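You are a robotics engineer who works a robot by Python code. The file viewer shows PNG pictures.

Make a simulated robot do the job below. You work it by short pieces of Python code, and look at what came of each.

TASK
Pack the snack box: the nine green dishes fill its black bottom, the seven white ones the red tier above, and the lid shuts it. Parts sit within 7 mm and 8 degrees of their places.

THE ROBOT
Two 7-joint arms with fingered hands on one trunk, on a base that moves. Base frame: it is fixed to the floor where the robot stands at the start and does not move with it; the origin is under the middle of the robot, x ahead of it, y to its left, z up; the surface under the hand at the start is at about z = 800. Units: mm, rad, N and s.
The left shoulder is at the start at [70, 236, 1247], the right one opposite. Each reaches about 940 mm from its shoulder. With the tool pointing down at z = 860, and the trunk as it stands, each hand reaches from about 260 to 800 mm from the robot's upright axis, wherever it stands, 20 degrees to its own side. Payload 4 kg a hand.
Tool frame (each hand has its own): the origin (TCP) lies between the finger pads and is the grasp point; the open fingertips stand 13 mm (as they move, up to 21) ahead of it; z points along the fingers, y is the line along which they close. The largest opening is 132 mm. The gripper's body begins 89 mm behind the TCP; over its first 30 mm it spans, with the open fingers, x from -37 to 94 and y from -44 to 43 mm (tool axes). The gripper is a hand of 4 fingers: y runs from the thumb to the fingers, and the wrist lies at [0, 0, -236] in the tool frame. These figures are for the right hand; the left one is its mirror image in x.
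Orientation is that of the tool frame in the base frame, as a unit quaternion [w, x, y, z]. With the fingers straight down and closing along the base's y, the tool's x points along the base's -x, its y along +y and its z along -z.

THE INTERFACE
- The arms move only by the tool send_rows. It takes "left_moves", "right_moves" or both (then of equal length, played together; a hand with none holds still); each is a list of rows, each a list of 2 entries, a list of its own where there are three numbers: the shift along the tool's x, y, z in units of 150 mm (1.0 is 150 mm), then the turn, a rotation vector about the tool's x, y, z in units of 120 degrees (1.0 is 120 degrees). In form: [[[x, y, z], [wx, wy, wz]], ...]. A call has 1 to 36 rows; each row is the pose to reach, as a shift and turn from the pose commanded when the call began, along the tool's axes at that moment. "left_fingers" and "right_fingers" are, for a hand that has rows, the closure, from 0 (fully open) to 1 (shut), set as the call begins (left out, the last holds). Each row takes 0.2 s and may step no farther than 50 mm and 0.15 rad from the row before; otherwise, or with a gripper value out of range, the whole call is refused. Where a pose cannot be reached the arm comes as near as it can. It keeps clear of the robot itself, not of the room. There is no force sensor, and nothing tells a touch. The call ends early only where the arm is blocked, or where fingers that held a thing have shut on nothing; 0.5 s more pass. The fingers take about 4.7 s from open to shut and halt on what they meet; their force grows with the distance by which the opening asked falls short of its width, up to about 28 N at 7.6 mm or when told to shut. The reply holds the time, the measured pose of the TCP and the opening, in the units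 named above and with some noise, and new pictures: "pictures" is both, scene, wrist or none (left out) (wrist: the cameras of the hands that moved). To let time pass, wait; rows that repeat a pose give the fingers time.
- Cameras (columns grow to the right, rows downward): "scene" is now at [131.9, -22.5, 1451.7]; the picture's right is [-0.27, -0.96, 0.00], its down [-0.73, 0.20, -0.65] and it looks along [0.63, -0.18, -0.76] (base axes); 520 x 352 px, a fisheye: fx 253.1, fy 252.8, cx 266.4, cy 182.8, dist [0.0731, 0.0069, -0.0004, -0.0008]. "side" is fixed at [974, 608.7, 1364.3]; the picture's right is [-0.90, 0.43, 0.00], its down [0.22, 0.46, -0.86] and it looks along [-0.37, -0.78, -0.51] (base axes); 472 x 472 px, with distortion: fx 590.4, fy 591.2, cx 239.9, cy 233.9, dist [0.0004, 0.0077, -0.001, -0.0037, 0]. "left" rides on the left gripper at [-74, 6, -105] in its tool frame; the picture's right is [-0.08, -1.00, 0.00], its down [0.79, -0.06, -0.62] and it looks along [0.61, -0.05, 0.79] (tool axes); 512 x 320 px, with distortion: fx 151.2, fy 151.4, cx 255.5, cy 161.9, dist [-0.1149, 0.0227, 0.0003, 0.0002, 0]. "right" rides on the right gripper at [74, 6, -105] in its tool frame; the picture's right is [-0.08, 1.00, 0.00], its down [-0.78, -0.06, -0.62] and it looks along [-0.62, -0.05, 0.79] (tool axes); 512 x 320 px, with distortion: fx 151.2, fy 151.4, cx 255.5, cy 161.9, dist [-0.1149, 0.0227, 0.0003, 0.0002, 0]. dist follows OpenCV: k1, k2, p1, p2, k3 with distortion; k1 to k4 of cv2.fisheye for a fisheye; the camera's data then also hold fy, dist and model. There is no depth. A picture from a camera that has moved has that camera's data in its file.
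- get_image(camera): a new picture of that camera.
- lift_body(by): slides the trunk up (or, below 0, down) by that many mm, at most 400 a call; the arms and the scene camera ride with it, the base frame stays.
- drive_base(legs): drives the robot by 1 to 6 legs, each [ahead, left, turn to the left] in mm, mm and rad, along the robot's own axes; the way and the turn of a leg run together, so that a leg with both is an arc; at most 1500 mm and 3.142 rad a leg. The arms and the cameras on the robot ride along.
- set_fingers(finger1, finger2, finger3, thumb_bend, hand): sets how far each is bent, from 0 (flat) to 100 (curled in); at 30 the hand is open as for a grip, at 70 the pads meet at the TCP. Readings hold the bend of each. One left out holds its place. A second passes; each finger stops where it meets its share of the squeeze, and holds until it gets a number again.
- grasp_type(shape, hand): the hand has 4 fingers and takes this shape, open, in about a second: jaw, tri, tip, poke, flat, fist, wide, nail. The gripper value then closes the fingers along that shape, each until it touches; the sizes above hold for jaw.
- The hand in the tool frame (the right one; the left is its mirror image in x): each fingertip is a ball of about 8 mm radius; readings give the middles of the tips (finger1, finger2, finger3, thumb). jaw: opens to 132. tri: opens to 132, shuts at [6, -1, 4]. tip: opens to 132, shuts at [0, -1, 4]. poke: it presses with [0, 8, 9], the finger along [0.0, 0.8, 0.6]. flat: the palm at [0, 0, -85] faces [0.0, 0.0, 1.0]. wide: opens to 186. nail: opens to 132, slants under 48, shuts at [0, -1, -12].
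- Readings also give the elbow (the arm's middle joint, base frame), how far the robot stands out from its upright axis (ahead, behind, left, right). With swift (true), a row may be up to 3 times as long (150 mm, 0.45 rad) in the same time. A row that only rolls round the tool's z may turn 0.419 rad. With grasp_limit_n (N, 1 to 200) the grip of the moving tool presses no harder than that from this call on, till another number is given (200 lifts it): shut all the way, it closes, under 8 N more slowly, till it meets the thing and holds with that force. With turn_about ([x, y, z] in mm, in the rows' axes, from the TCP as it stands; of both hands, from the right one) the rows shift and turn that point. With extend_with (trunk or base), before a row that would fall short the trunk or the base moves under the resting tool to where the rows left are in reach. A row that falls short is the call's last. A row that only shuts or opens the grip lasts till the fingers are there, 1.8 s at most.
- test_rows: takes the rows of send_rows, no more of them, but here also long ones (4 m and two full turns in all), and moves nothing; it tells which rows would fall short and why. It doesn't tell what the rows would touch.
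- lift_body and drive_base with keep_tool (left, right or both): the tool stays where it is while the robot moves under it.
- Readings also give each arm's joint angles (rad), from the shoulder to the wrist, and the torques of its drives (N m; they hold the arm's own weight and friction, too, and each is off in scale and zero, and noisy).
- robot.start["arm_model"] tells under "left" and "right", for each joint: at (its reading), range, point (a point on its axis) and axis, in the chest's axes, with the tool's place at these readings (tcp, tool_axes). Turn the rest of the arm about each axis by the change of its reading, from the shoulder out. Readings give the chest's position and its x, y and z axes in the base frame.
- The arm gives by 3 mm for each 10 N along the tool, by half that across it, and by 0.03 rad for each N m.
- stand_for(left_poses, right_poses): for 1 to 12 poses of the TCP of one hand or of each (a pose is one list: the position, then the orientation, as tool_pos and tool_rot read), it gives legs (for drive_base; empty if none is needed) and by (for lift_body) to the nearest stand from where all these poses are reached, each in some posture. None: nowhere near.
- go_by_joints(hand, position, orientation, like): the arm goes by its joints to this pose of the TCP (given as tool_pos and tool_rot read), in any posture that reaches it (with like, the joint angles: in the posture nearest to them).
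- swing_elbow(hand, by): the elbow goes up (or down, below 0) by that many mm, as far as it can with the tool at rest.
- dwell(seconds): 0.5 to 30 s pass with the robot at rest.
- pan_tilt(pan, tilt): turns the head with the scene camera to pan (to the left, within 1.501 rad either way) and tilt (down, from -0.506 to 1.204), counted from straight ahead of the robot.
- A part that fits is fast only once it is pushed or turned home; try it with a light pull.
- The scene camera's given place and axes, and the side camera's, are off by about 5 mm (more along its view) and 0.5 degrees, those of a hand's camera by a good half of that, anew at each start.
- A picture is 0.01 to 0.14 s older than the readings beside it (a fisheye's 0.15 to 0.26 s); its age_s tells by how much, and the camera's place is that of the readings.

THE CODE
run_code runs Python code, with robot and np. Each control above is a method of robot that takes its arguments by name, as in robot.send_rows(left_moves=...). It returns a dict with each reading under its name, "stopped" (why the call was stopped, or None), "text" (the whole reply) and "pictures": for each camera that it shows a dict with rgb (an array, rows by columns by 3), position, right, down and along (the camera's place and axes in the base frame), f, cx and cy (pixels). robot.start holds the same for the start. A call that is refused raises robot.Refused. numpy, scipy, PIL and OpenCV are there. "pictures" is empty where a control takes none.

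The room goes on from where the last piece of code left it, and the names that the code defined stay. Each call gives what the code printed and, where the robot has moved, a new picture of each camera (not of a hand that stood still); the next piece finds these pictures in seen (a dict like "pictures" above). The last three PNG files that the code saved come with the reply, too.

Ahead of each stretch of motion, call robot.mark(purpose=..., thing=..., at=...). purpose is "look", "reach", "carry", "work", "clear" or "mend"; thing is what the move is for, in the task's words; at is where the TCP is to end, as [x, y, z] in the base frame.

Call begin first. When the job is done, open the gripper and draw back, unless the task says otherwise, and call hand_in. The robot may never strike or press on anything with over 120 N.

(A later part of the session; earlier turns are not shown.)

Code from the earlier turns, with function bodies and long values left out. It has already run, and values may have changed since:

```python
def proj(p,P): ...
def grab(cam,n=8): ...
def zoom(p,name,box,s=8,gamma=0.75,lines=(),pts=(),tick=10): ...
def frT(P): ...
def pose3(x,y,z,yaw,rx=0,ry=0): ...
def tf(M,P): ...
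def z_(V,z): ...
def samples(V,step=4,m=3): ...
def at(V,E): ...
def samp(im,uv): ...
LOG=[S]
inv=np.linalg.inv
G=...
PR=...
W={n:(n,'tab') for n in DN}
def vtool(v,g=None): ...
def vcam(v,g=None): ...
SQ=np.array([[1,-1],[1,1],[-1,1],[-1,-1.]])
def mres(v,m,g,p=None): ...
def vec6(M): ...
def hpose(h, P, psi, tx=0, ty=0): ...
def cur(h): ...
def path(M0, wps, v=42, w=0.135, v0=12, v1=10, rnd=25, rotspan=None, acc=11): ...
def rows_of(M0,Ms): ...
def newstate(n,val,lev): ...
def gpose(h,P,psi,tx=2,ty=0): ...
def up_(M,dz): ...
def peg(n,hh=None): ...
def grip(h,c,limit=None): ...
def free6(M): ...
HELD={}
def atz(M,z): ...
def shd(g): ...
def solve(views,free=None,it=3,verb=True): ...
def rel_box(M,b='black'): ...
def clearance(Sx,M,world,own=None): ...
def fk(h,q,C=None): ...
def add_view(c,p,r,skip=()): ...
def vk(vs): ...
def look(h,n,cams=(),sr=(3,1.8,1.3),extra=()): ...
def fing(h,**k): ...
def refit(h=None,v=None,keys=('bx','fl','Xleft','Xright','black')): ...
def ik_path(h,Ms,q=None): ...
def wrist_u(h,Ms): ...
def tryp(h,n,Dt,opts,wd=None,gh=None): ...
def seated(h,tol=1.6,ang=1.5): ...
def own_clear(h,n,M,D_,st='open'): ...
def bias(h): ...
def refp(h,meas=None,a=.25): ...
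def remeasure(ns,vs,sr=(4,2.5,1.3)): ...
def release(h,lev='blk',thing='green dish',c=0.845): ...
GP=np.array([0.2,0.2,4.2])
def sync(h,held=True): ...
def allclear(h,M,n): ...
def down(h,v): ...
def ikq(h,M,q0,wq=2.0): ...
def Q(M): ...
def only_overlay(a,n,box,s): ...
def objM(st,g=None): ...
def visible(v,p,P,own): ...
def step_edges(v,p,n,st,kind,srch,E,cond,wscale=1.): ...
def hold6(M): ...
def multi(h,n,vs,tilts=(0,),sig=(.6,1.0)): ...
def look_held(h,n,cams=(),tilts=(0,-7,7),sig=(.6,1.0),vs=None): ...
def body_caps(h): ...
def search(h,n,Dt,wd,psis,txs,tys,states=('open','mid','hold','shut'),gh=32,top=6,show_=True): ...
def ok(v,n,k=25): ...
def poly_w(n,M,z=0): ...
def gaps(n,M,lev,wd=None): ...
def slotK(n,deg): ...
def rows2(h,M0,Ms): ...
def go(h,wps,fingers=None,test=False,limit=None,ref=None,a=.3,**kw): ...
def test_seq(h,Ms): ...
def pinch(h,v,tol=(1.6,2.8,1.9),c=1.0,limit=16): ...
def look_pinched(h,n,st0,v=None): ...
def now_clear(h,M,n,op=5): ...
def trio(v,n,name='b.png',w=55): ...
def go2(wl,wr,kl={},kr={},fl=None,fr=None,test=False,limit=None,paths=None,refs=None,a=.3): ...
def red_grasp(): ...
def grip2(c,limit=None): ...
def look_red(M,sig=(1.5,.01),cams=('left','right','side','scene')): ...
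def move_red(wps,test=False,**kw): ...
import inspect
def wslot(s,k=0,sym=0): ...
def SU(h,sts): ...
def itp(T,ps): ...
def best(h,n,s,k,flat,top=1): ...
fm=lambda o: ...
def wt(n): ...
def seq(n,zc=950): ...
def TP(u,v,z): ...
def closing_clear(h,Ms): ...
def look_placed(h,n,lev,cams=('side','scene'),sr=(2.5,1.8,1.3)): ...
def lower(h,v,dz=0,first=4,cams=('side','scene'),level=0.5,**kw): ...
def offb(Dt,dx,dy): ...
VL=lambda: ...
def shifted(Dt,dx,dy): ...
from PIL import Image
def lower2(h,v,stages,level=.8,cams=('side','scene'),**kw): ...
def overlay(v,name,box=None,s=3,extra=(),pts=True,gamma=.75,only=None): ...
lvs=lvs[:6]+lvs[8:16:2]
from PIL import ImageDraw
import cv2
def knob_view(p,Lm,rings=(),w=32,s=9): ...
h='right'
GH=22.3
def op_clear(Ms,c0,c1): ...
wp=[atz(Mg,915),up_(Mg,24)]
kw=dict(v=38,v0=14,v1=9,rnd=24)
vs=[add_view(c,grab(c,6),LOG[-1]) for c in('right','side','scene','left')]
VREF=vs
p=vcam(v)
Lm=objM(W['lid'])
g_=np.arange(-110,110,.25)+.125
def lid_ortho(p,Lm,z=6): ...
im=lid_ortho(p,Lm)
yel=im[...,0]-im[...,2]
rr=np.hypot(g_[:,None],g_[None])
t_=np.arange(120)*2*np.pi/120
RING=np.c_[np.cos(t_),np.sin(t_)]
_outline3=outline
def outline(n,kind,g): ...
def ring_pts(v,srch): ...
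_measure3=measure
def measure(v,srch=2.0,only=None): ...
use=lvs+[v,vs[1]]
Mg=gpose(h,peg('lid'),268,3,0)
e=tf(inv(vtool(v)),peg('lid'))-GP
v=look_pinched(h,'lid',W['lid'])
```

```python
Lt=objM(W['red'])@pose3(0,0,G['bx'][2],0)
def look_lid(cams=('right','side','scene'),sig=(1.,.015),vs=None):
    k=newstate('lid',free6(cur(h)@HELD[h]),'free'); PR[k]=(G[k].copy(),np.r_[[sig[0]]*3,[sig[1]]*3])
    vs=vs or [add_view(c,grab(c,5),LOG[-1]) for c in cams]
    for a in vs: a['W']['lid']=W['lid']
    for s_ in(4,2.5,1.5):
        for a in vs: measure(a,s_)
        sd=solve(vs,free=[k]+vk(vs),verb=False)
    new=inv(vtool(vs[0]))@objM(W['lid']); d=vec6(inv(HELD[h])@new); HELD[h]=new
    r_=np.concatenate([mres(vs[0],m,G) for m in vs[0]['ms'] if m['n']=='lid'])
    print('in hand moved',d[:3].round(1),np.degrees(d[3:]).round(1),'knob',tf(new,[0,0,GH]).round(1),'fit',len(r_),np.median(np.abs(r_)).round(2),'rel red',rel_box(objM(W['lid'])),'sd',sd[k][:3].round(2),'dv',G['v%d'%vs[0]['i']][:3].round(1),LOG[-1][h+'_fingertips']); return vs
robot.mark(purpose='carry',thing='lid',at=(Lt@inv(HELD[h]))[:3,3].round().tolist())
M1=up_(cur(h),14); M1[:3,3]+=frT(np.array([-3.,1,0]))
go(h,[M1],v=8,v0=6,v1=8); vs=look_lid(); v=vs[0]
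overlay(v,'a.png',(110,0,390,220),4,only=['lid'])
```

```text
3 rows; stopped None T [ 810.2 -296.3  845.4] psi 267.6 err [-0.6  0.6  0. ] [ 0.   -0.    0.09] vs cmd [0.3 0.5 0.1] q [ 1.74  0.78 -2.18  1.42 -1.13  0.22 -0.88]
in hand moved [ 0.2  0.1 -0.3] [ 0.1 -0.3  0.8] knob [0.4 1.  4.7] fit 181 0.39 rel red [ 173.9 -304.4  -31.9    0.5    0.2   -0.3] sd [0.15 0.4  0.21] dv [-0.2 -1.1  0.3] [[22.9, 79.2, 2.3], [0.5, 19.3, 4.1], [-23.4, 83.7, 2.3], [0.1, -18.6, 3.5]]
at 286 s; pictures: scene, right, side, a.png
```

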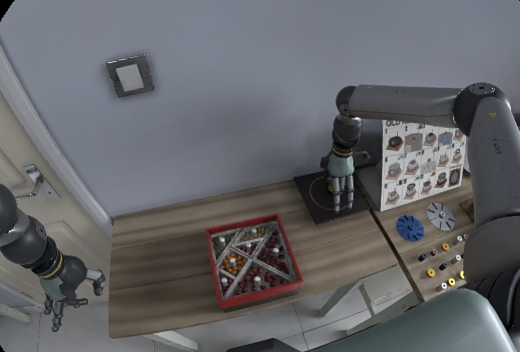

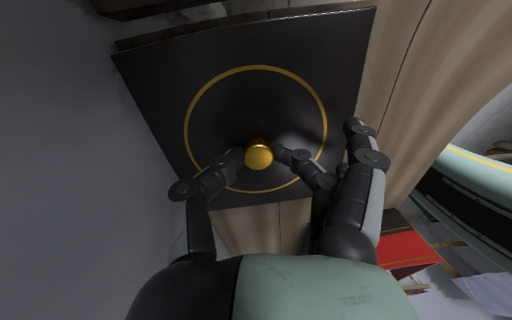

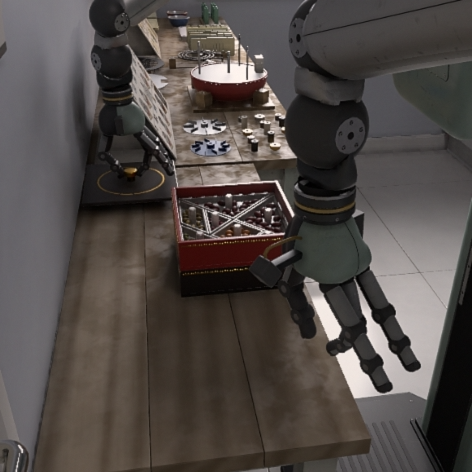

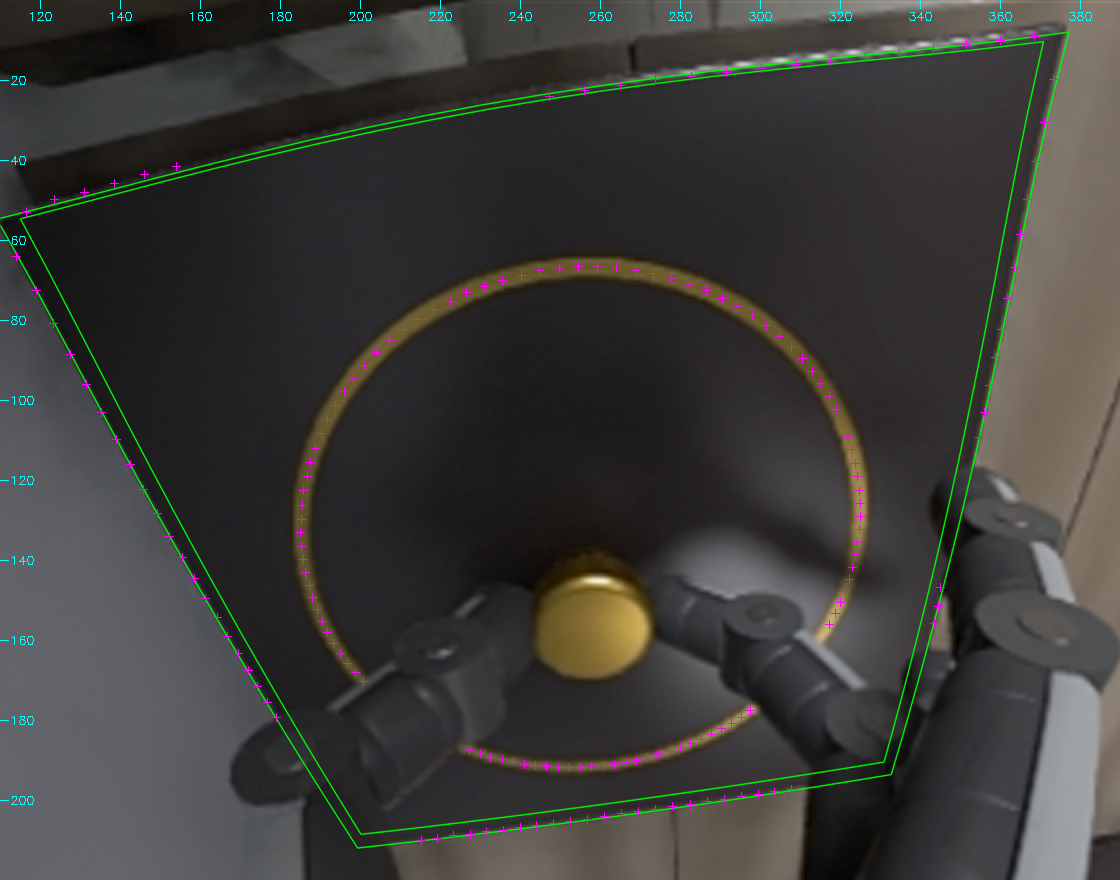

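```python
Hi=inv(HELD[h]); L0=objM(W['lid']); La=Lt@pose3(150,-262,30,0); Lb=Lt@pose3(60,-105,26,0); Lc=Lt@pose3(28,-50,14,0)
wp=[La@Hi,Lb@Hi,Lc@Hi]; kw=dict(v=30,v0=9,v1=9,rnd=26)
Q=at(SQ*96.5,samples(SQ*96.5,4,0))[0]; Sx=np.c_[Q,np.full(len(Q),-4),np.zeros((len(Q),2))]; wd_={n:objM(W[n]) for n in('red','black')}
print(sorted({clearance(Sx,M@HELD[h],wd_) for M in path(cur(h),wp,**{**kw,'v':5})})[:3],robot.test_rows(right_moves=rows_of(cur(h),path(cur(h),wp,**kw)+[Lt@Hi]))['text'].split('\n')[0])
go(h,wp,**kw); vs=look_lid(cams=('right','side','scene','left')); v=vs[0]
for a in vs: print(a['c'],[(m['n'],m['kind'],len(m['u']),np.median(np.abs(mres(a,m,G))).round(1)) for m in a['ms'] if m['n'] in('lid','red','black')])
overlay(v,'a.png',(110,0,410,240),4,only=['lid','red']); overlay(vs[1],'b.png',(140,140,320,300),6,only=['lid','red'])
```

```text
[(7.1, 'wall:0'), (7.6, 'wall:0'), (8.1, 'wall:0')] every row is in reach
15 rows; stopped None T [666.1 -44.5 941.3] psi 267.1 err [ 0.7 -2.7  0.3] [-0.19  0.16 -0.03] vs cmd [ 1.1 -2.6  0.2] q [ 1.89  0.5  -1.95  2.1  -1.24  0.19  0.04]
in hand moved [ 0.  -0.1  0.1] [-0.2 -0.   0.2] knob [0.4 1.  4.6] fit 186 0.34 rel red [ 30.1 -51.7  64.7   0.3  -0.4  -0.1] sd [0.13 0.21 0.13] dv [-0.9 -0.6 -0.3] [[22.3, 78.2, 3.4], [0.5, 19.3, 4.1], [-23.3, 77.3, 4.4], [0.1, -18.6, 3.5]]
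right [('red', 'out', 8, np.float64(0.5)), ('red', 'in', 7, np.float64(0.8)), ('lid', 'out', 86, np.float64(0.6)), ('lid', 'ring', 19, np.float64(0.3)), ('lid', 'ring', 21, np.float64(0.4)), ('lid', 'ring', 30, np.float64(0.3)), ('lid', 'ring', 30, np.float64(0.2))]
side [('black', 'bot', 13, np.float64(0.3)), ('red', 'out', 8, np.float64(0.6)), ('red', 'in', 7, np.float64(2.8)), ('red', 'bot', 8, np.float64(0.3)), ('lid', 'out', 32, np.float64(0.9)), ('lid', 'bot', 7, np.float64(0.7)), ('lid', 'ring', 30, np.float64(0.0)), ('lid', 'ring', 18, np.float64(0.7)), ('lid', 'ring', 19, np.float64(0.0))]
scene [('black', 'bot', 12, np.float64(0.2)), ('red', 'bot', 13, np.float64(0.3)), ('lid', 'out', 36, np.float64(0.3)), ('lid', 'bot', 28, np.float64(0.2)), ('lid', 'ring', 24, np.float64(0.0)), ('lid', 'ring', 23, np.float64(0.4)), ('lid', 'ring', 20, np.float64(0.0)), ('lid', 'ring', 8, np.float64(0.4))]
left [('black', 'bot', 11, np.float64(0.2)), ('red', 'out', 2, np.float64(0.7)), ('red', 'in', 2, np.float64(0.9)), ('red', 'bot', 7, np.float64(0.4)), ('lid', 'bot', 3, np.float64(0.2)), ('lid', 'ring', 11, np.float64(0.3)), ('lid', 'ring', 11, np.float64(0.4))]
at 290 s; pictures: scene, right, side, a.png, b.png
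```

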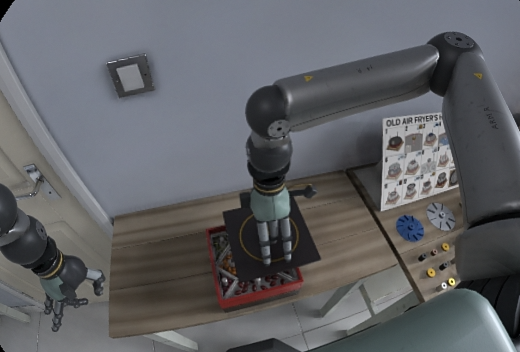

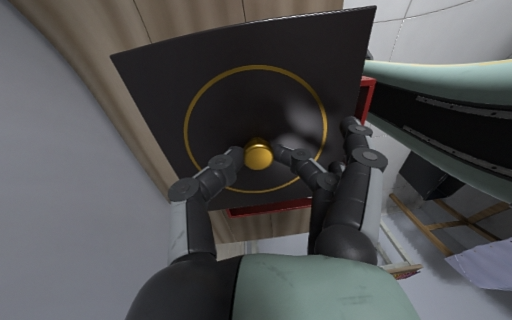

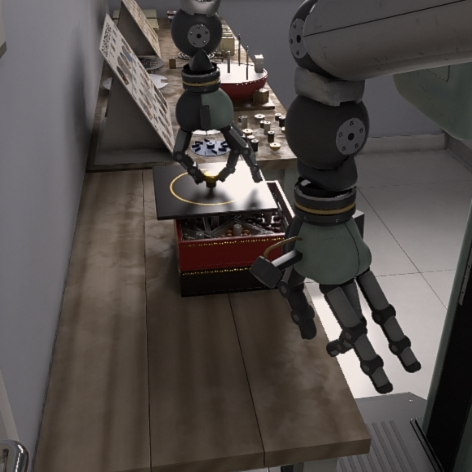

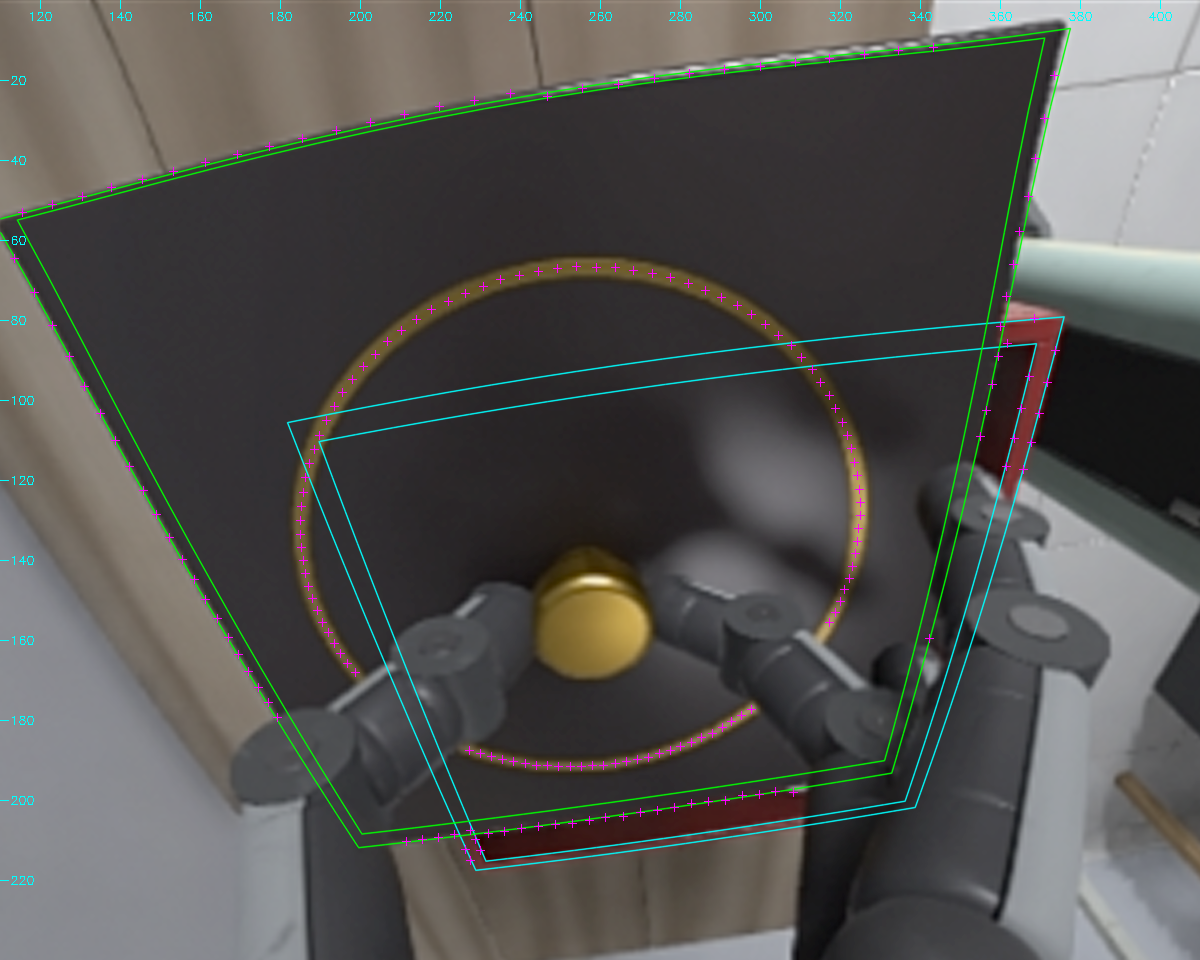

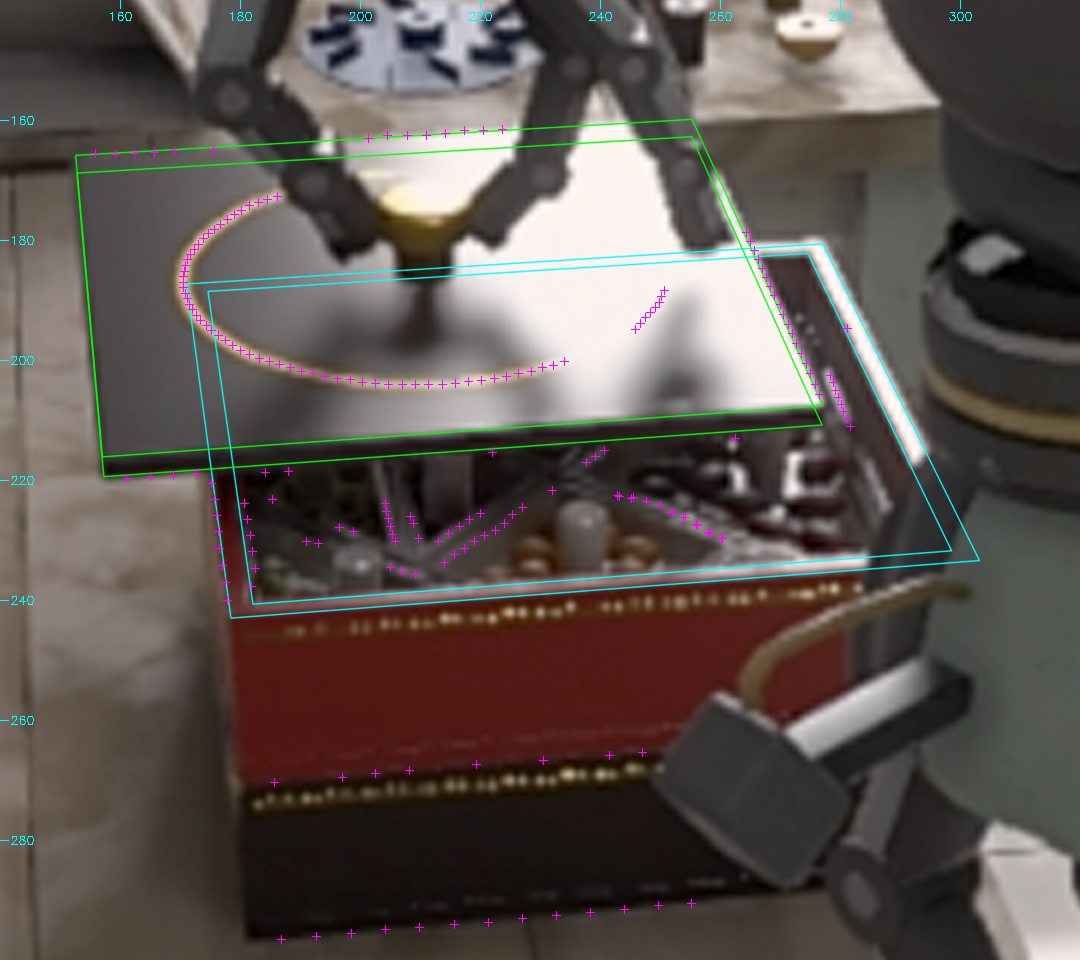

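```python
def edge_res(a):
    for m in a['ms']:
        if m['n']=='lid' and m['kind'] in('out','bot'):
            r_=-mres(a,m,G)/m['w']*.35/m['sc']
            for e_ in range(4):
                s_=m['E'][:,0]==e_
                if s_.sum()>5:
                    x=(m['E'][s_,1]-.5)*192; c=np.polyfit(x,r_[s_],1); print(' ',a['c'],m['kind'],e_,s_.sum(),'out by',c[1].round(2),'yaw',np.degrees(-c[0]).round(2),'rms',np.std(r_[s_]-np.polyval(c,x)).round(2),'span',np.ptp(x).round())
for a in vs: edge_res(a)
Hi=inv(HELD[h])
go(h,[Lt@pose3(0,0,8,np.radians(-.15))@Hi],ref=vtool(v),a=.5,v=20,v0=9,v1=5); vs=look_lid(cams=('right','side','scene','left')); v=vs[0]
for a in vs: edge_res(a)
overlay(vs[1],'a.png',(150,150,320,300),6,only=['lid','red']); overlay(vs[2],'b.png',(190,195,320,320),7,only=['lid','red'])
```

```text
right out 0 21 out by -0.27 yaw 0.24 rms 0.07 span 120.0
  right out 1 24 out by 0.07 yaw -0.22 rms 0.76 span 138.0
  right out 2 13 out by 0.03 yaw 0.45 rms 0.34 span 126.0
  right out 3 28 out by 0.06 yaw -0.27 rms 0.3 span 162.0
  side out 2 18 out by 0.74 yaw -0.09 rms 0.12 span 102.0
  side out 3 14 out by 0.24 yaw 0.76 rms 0.64 span 126.0
  side bot 1 7 out by 3.4 yaw -0.77 rms 0.84 span 162.0
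  scene out 0 9 out by -3.39 yaw -2.51 rms 0.72 span 48.0
  scene out 3 27 out by -0.13 yaw 0.1 rms 0.14 span 156.0
  scene bot 2 28 out by 0.77 yaw 0.44 rms 0.86 span 180.0
7 rows; stopped None T [634.6  10.1 935.3] psi 267.1 err [-1.2  2.7  0.4] [-0.11  0.15  0.27] vs cmd [0.  1.7 0.6] q [ 1.85  0.37 -1.89  2.13 -1.24  0.16  0.22]
in hand moved [ 0.  -0.  -0.1] [ 0.1 -0.   0.1] knob [0.5 1.  4.7] fit 187 0.39 rel red [-0.5  1.9 58.8  0.4 -0.   0.1] sd [0.18 0.38 0.23] dv [ 0.3 -1.4 -0.5] [[22.3, 78.2, 3.4], [0.5, 19.3, 4.1], [-23.3, 77.3, 4.4], [0.1, -18.6, 3.5]]
  right out 0 21 out by -0.22 yaw 0.14 rms 0.04 span 120.0
  right out 1 23 out by -0.93 yaw 0.11 rms 0.18 span 132.0
  right out 2 14 out by -0.04 yaw 0.07 rms 0.27 span 126.0
  right out 3 28 out by -0.03 yaw -0.39 rms 0.25 span 162.0
  side out 3 15 out by -0.47 yaw 0.58 rms 0.69 span 132.0
  side bot 0 20 out by 0.06 yaw 1.41 rms 0.5 span 168.0
  scene out 1 31 out by 0.37 yaw 0.1 rms 0.36 span 180.0
  scene out 3 24 out by -0.01 yaw -0.02 rms 0.14 span 138.0
  scene bot 2 22 out by 1.75 yaw -0.12 rms 0.39 span 150.0
  left bot 1 10 out by 3.42 yaw -0.02 rms 0.37 span 180.0
at 292 s; pictures: scene, right, side, a.png, b.png
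```

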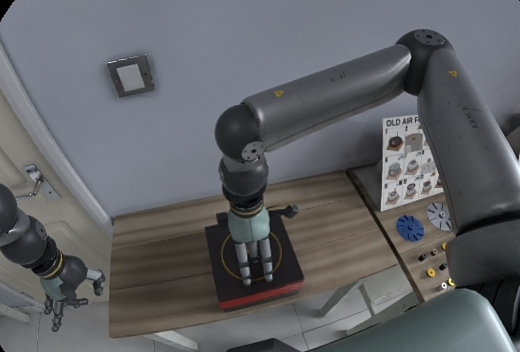

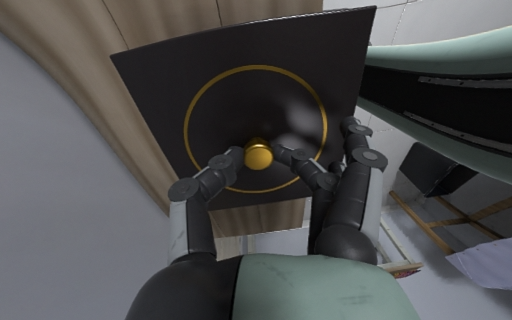

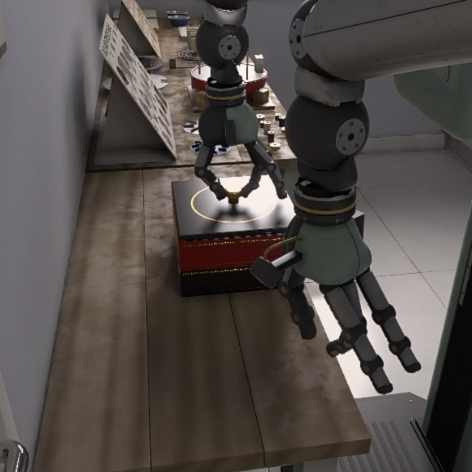

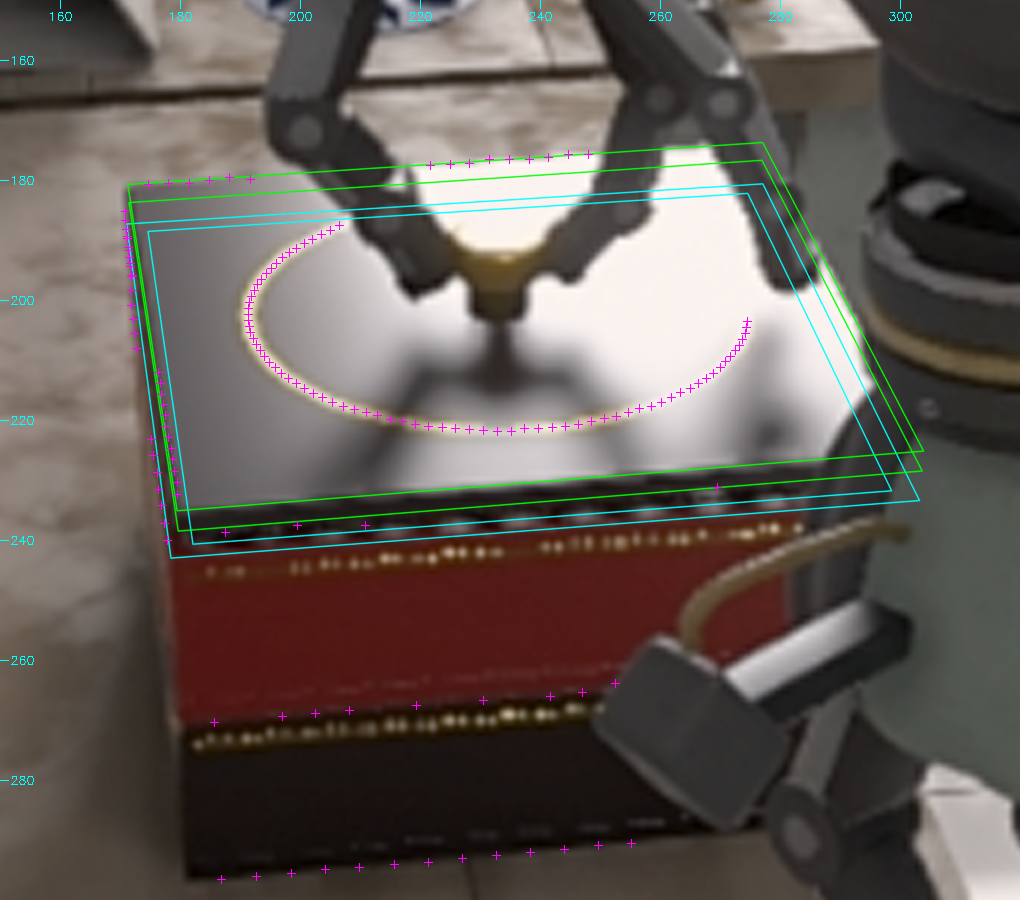

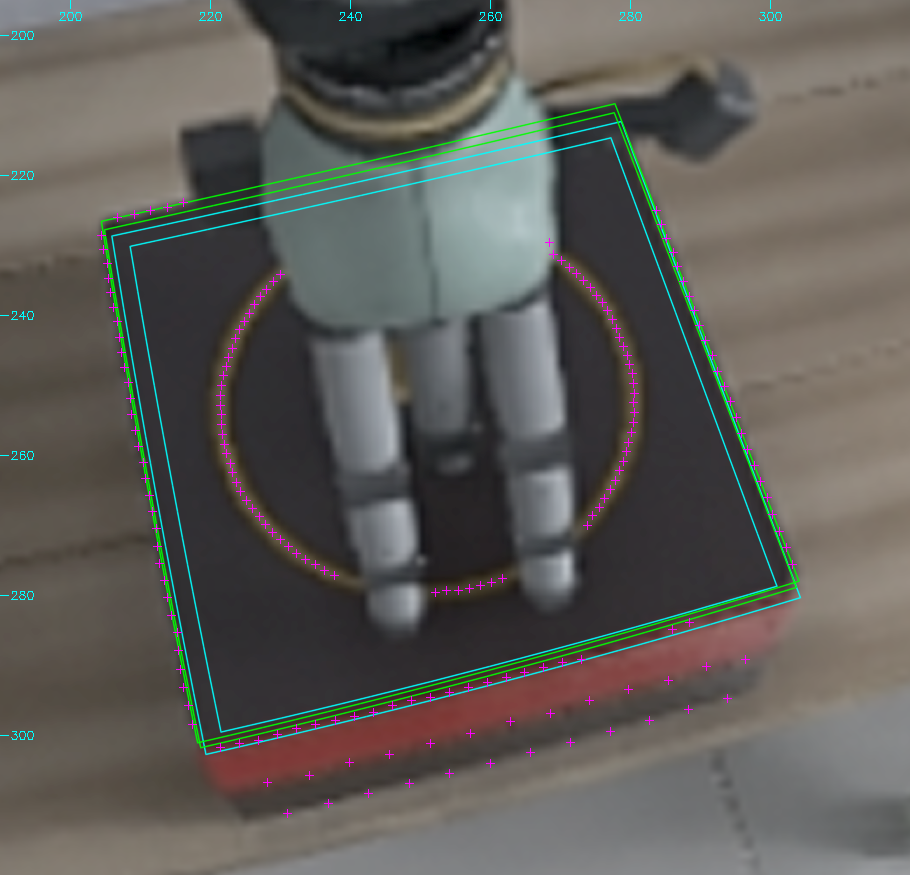

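```python
Hi=inv(HELD[h]); tq0=np.array(LOG[-1][h+'_joint torques'])
go(h,[Lt@pose3(0,0,6.5,0)@Hi,Lt@pose3(0,0,-1.5,0)@Hi],ref=vtool(v),a=.6,v=4,v0=3,v1=3,rnd=1.5); vs=look_lid(cams=('right','side','scene','left')); v=vs[0]
print(tq0,LOG[-1][h+'_joint torques'])
zoom(vs[1]['p'],'a.png',(160,165,310,300),7); zoom(vs[3]['p'],'b.png',(330,120,512,270),6)
```

```text
4 rows; stopped None T [636.2   6.6 928.8] psi 266.6 err [-0.7 -1.1  3.3] [-0.    0.03 -0.26] vs cmd [ 0.3 -0.6  3.9] q [ 1.83  0.37 -1.9   2.12 -1.23  0.14  0.22]
in hand moved [-0.2 -0.   0.8] [ 0.   0.  -0.2] knob [0.5 1.2 3.9] fit 186 0.34 rel red [ -0.2  -0.7  52.2 359.7  -0.    0.1] sd [0.18 0.38 0.23] dv [-0.6 -0.3  0.4] [[22.3, 78.2, 3.4], [0.5, 19.3, 4.1], [-23.3, 77.3, 4.4], [0.1, -18.6, 3.5]]
[18.07  1.52  9.51 -0.02 -0.04  0.04 -0.04] [15.21, 0.22, 7.24, -0.39, 0.24, -0.14, -0.05]
at 293 s; pictures: scene, right, side, a.png, b.png
```

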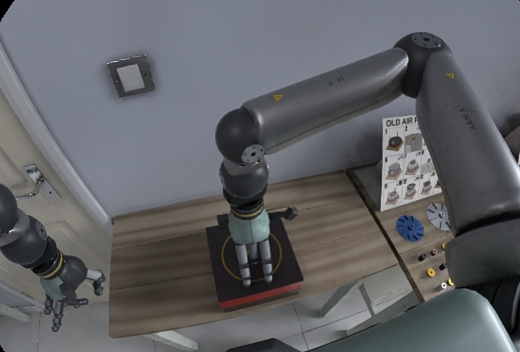

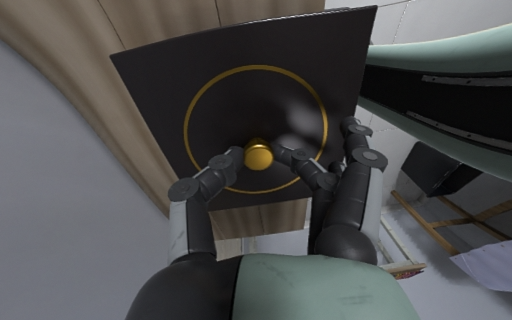

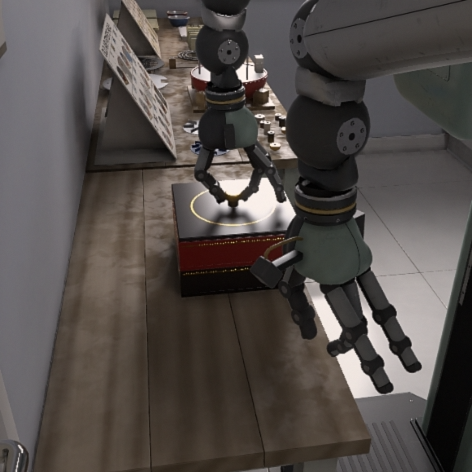

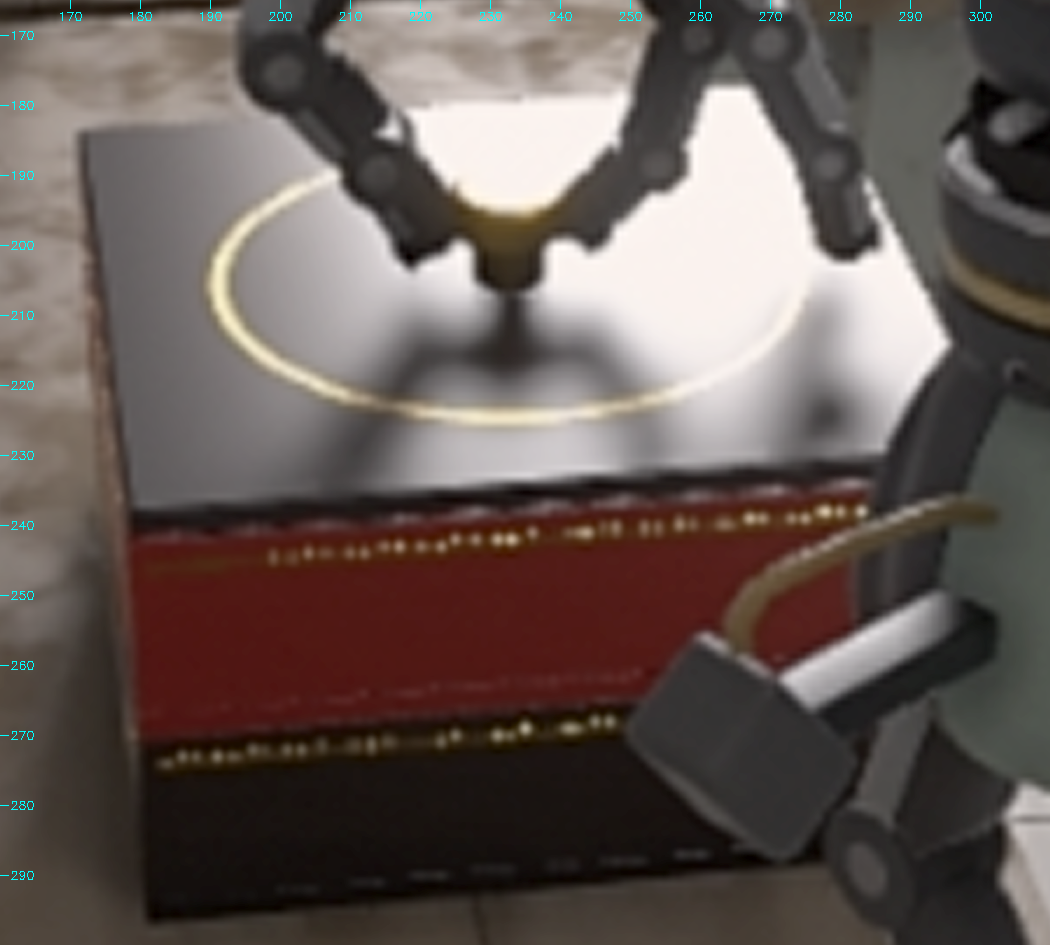

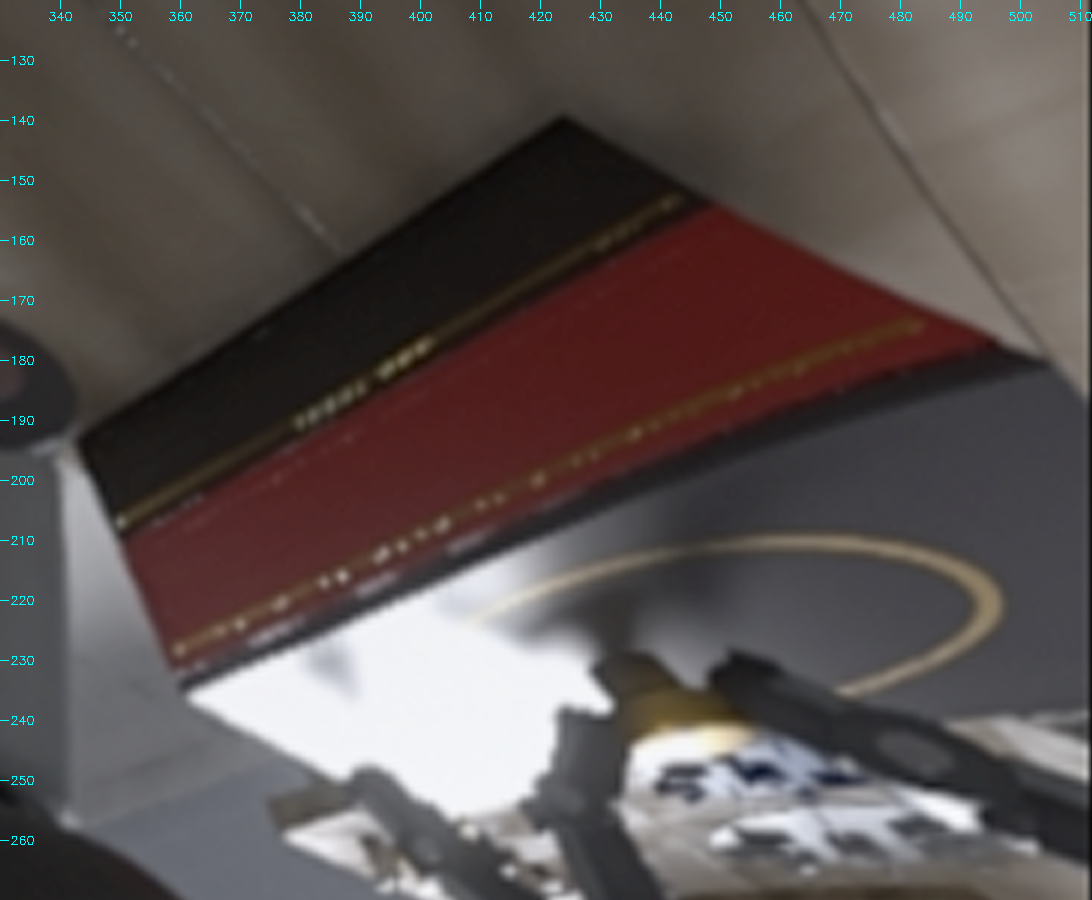

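```python
def wall_ortho(p,y=96.4,s=7,x0=-108,x1=108,z0=-22,z1=70):
    Rm=objM(W['red']); xs=x0+(np.arange((x1-x0)*s)+.5)/s; zs=z1-(np.arange((z1-z0)*s)+.5)/s
    P=np.stack(np.broadcast_arrays(xs[None],y,zs[:,None]),-1); u=np.nan_to_num(proj(p,tf(Rm,P.reshape(-1,3))),nan=-9).reshape(len(zs),len(xs),2).astype(np.float32)
    im=cv2.remap(np.asarray(p['rgb'],np.float32),u[...,0],u[...,1],cv2.INTER_CUBIC); I=Image.fromarray((np.clip(im/200,0,1)**.6*255).astype(np.uint8)); dr=ImageDraw.Draw(I)
    for z in range(-20,70,10): dr.line([0,(z1-z)*s,25,(z1-z)*s],fill=(0,255,255)); dr.text((28,(z1-z)*s-5),str(z),fill=(0,255,255)); dr.line([I.width-25,(z1-z)*s,I.width,(z1-z)*s],fill=(0,255,255))
    return np.array(I),im,xs,zs
pl=vcam(vs[3]); pl={**pl,'rgb':grab('left',12)['rgb']}; ps_=vcam(vs[1]); ps_={**ps_,'rgb':grab('side',12)['rgb']}
prevl=[a for a in VL() if a['c']=='left'][-2]
o=[wall_ortho(p) for p in(pl,ps_)]
Image.fromarray(np.vstack([a[0] for a in o])).save('a.png')
Image.fromarray(np.vstack([wall_ortho(vcam(prevl))[0],wall_ortho(vcam(VREF[3]))[0]])).save('b.png')
for I,im,xs,zs in o:
    for xa,xb in((-70,-30),(30,80)):
        pr_=im[:,(xs>xa)&(xs<xb)].mean(1); print(xa,[(z,int(np.interp(-z,-zs,pr_[:,0])),int(np.interp(-z,-zs,pr_[:,1]))) for z in list(range(-9,5))+list(range(41,63))])
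```

```text
-70 [(-9, 27, 21), (-8, 31, 24), (-7, 31, 25), (-6, 28, 22), (-5, 24, 18), (-4, 22, 14), (-3, 22, 13), (-2, 26, 14), (-1, 33, 18), (0, 41, 20), (1, 46, 21), (2, 49, 19), (3, 51, 18), (4, 53, 18), (41, 60, 32), (42, 66, 41), (43, 77, 53), (44, 86, 63), (45, 85, 62), (46, 74, 50), (47, 62, 37), (48, 58, 33), (49, 63, 40), (50, 73, 53), (51, 80, 65), (52, 76, 65), (53, 61, 55), (54, 45, 42), (55, 36, 34), (56, 38, 38), (57, 64, 64), (58, 112, 113), (59, 167, 169), (60, 207, 209), (61, 219, 222), (62, 220, 222)]
30 [(-9, 19, 13), (-8, 24, 18), (-7, 27, 20), (-6, 25, 19), (-5, 21, 14), (-4, 17, 10), (-3, 15, 8), (-2, 18, 7), (-1, 25, 9), (0, 33, 11), (1, 40, 13), (2, 44, 12), (3, 47, 12), (4, 48, 11), (41, 51, 16), (42, 51, 20), (43, 54, 26), (44, 57, 30), (45, 56, 28), (46, 53, 21), (47, 52, 16), (48, 53, 15), (49, 53, 16), (50, 50, 17), (51, 42, 16), (52, 31, 13), (53, 22, 12), (54, 18, 13), (55, 17, 14), (56, 17, 15), (57, 18, 17), (58, 23, 22), (59, 30, 29), (60, 35, 35), (61, 36, 35), (62, 36, 35)]
-70 [(-9, 25, 24), (-8, 26, 25), (-7, 28, 27), (-6, 33, 32), (-5, 39, 38), (-4, 48, 46), (-3, 57, 55), (-2, 66, 64), (-1, 75, 73), (0, 84, 82), (1, 94, 92), (2, 102, 99), (3, 108, 103), (4, 109, 103), (41, 61, 31), (42, 61, 34), (43, 73, 48), (44, 94, 69), (45, 95, 70), (46, 73, 46), (47, 54, 25), (48, 50, 19), (49, 53, 24), (50, 63, 37), (51, 71, 50), (52, 65, 49), (53, 44, 33), (54, 27, 19), (55, 21, 16), (56, 24, 20), (57, 34, 30), (58, 54, 50), (59, 82, 78), (60, 107, 103), (61, 120, 115), (62, 121, 117)]
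30 [(-9, 20, 11), (-8, 30, 21), (-7, 42, 32), (-6, 46, 35), (-5, 36, 26), (-4, 23, 14), (-3, 16, 6), (-2, 17, 5), (-1, 25, 9), (0, 36, 14), (1, 44, 15), (2, 47, 13), (3, 49, 10), (4, 50, 9), (41, 52, 14), (42, 54, 18), (43, 62, 29), (44, 72, 39), (45, 71, 37), (46, 60, 24), (47, 53, 14), (48, 52, 13), (49, 52, 15), (50, 54, 22), (51, 54, 28), (52, 44, 25), (53, 30, 17), (54, 19, 11), (55, 15, 10), (56, 15, 11), (57, 21, 18), (58, 33, 30), (59, 53, 49), (60, 71, 67), (61, 81, 77), (62, 81, 77)]
at 293 s; pictures: a.png, b.png
```

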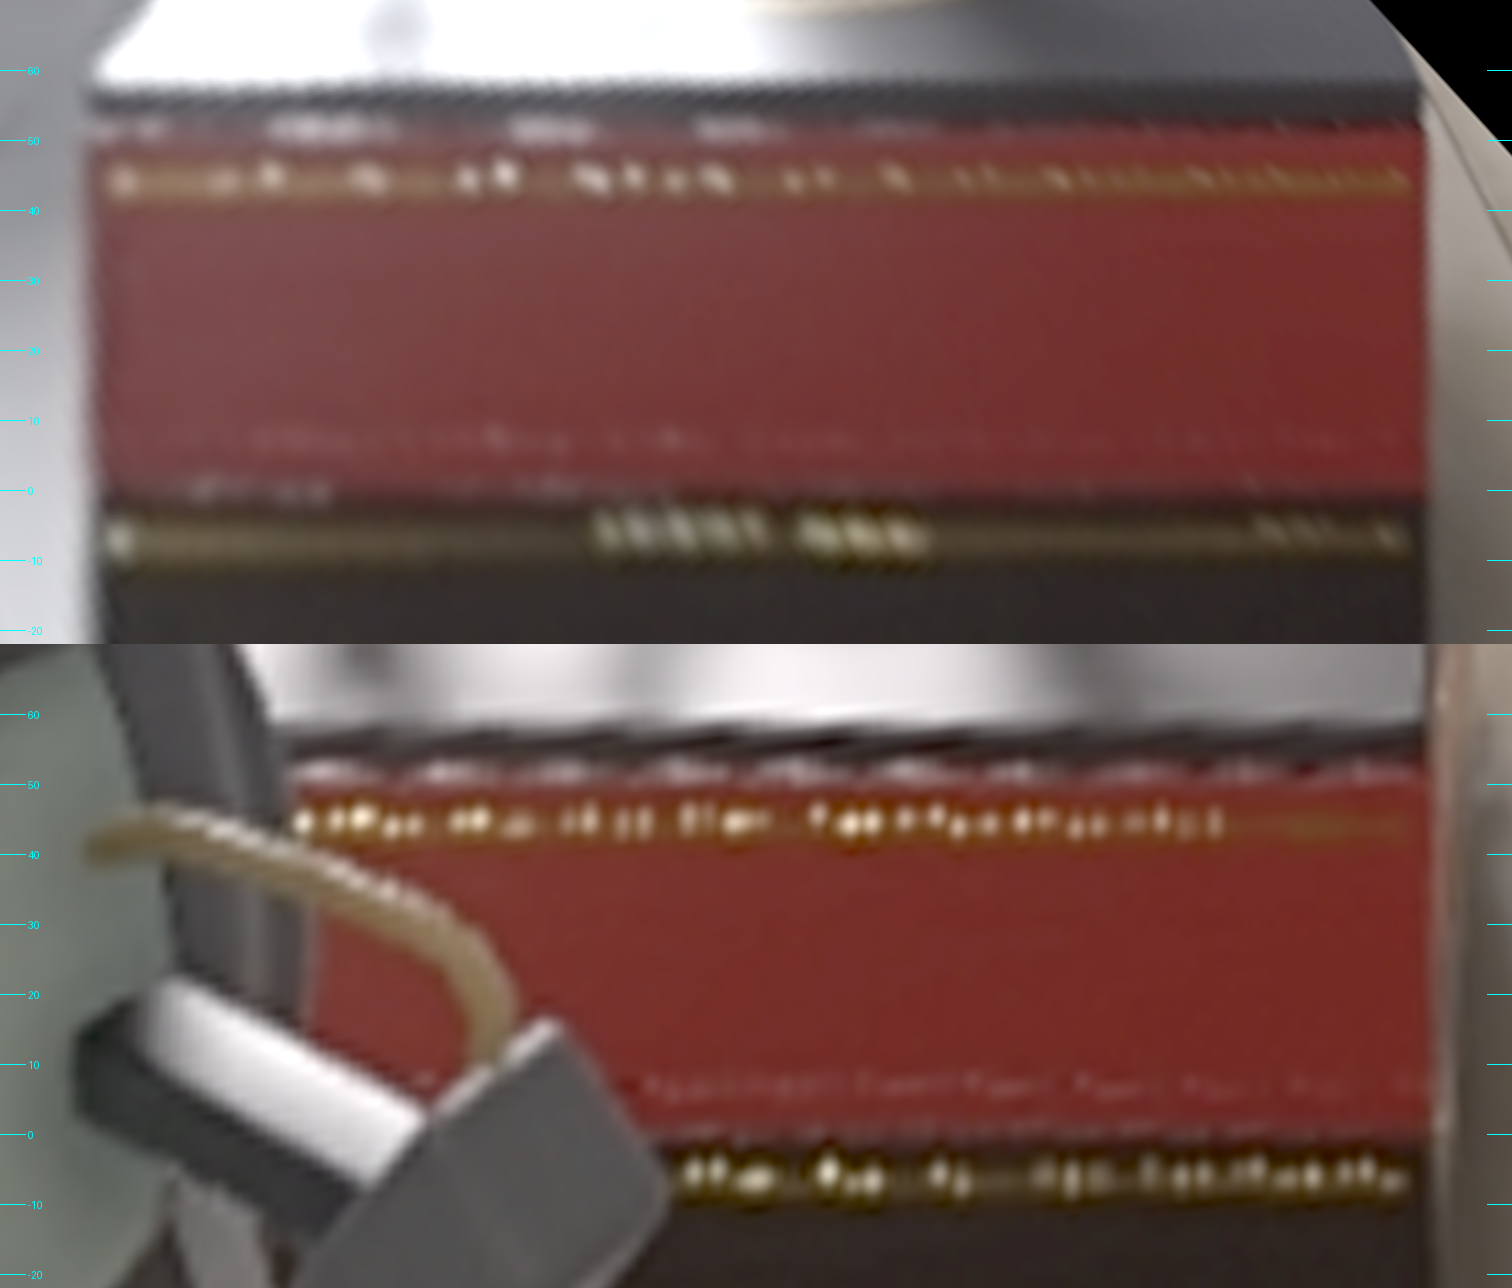

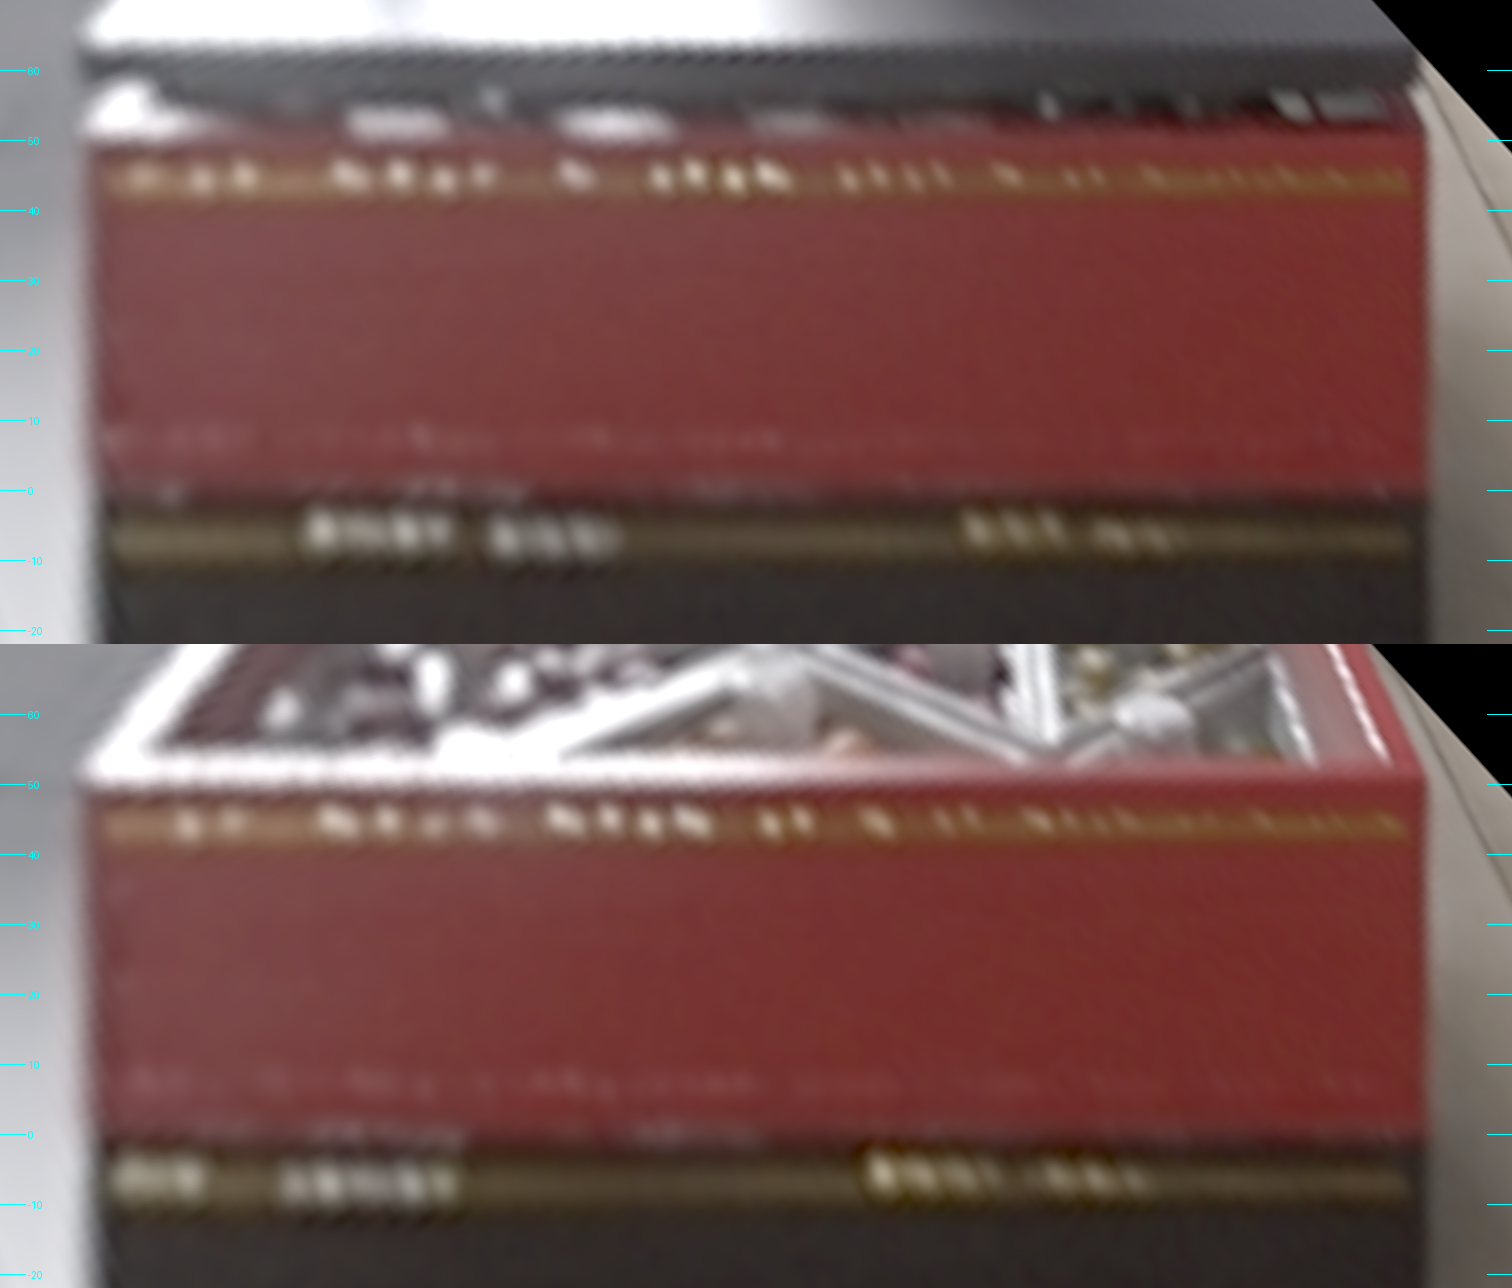

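```python
Mp=hpose(h,TP(600,-240,975),262,3,0); wp=[atz(cur(h),972),Mp]; kw=dict(v=30,v0=9,v1=8,rnd=22)
print(robot.test_rows(right_moves=rows_of(cur(h),path(cur(h),wp,**kw)))['text'].split('\n')[0],wrist_u(h,path(cur(h),wp,**kw))[1])
robot.mark(purpose='clear',thing='lid',at=Mp[:3,3].round().tolist())
grip(h,.7)
go2(None,None,paths=lambda M0:{'right':path(M0['right'],wp,**kw),'left':[M0['left']]*len(path(M0['right'],wp,**kw))},fl=0.,fr=0.,a=0)
g=free6(objM(W['lid'])); k=newstate('lid',g,'free'); PR[k]=(G[k].copy(),np.r_[[1.5]*3,[.015]*3])
vs=[add_view(c,grab(c,8),LOG[-1]) for c in('right','side','scene','left')]
for s_ in(3,1.5):
    for a in vs: measure(a,s_,only=['lid','red','black'])
    sd=solve(vs,free=[k]+vk(vs),verb=False)
print('lid rel red',rel_box(objM(W['lid'])),sd[k].round(3),'red rel black',rel_box(objM(W['red']),'black'))
Image.fromarray(np.vstack([wall_ortho(vcam(vs[3]),z0=-55)[0],wall_ortho(vcam(vs[0]),y=-96.4,z0=-55)[0]])).resize((1008,1166)).save('a.png'); zoom(vs[2]['p'],'b.png',(95,150,420,345),4)
```

```text
every row is in reach [ 2.08  1.19 -2.03  2.38 -1.46  0.19 -0.28]
grip None 294.6 44.3 [[22.3, 99.0, -9.2], [-0.5, 28.6, 5.0], [-23.7, 100.7, -10.0], [0.1, -32.4, 3.1]] [637.1   6.4 926.3]
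14 every row is in reach
right stopped None T [ 599.9 -242.1  974.9] err [-0.7 -2.  -0.1] 132.0 [ 2.18  1.18 -2.14  2.4  -1.42  0.2  -0.27]
left stopped None T [592.1 386.1 939.9] err [ 1.7  0.4 -0.8] 132.0 [ 2.2   1.09 -2.33  2.43 -1.32  0.06 -1.39]
lid rel red [ -0.1  -0.2  52.6 359.8   0.1   0.1] [0.158 0.3   0.172 0.003 0.001 0.001] red rel black [ 0.   0.2 50.1  0.2  0.   0. ]
at 299 s; pictures: scene, right, left, side, a.png, b.png
```

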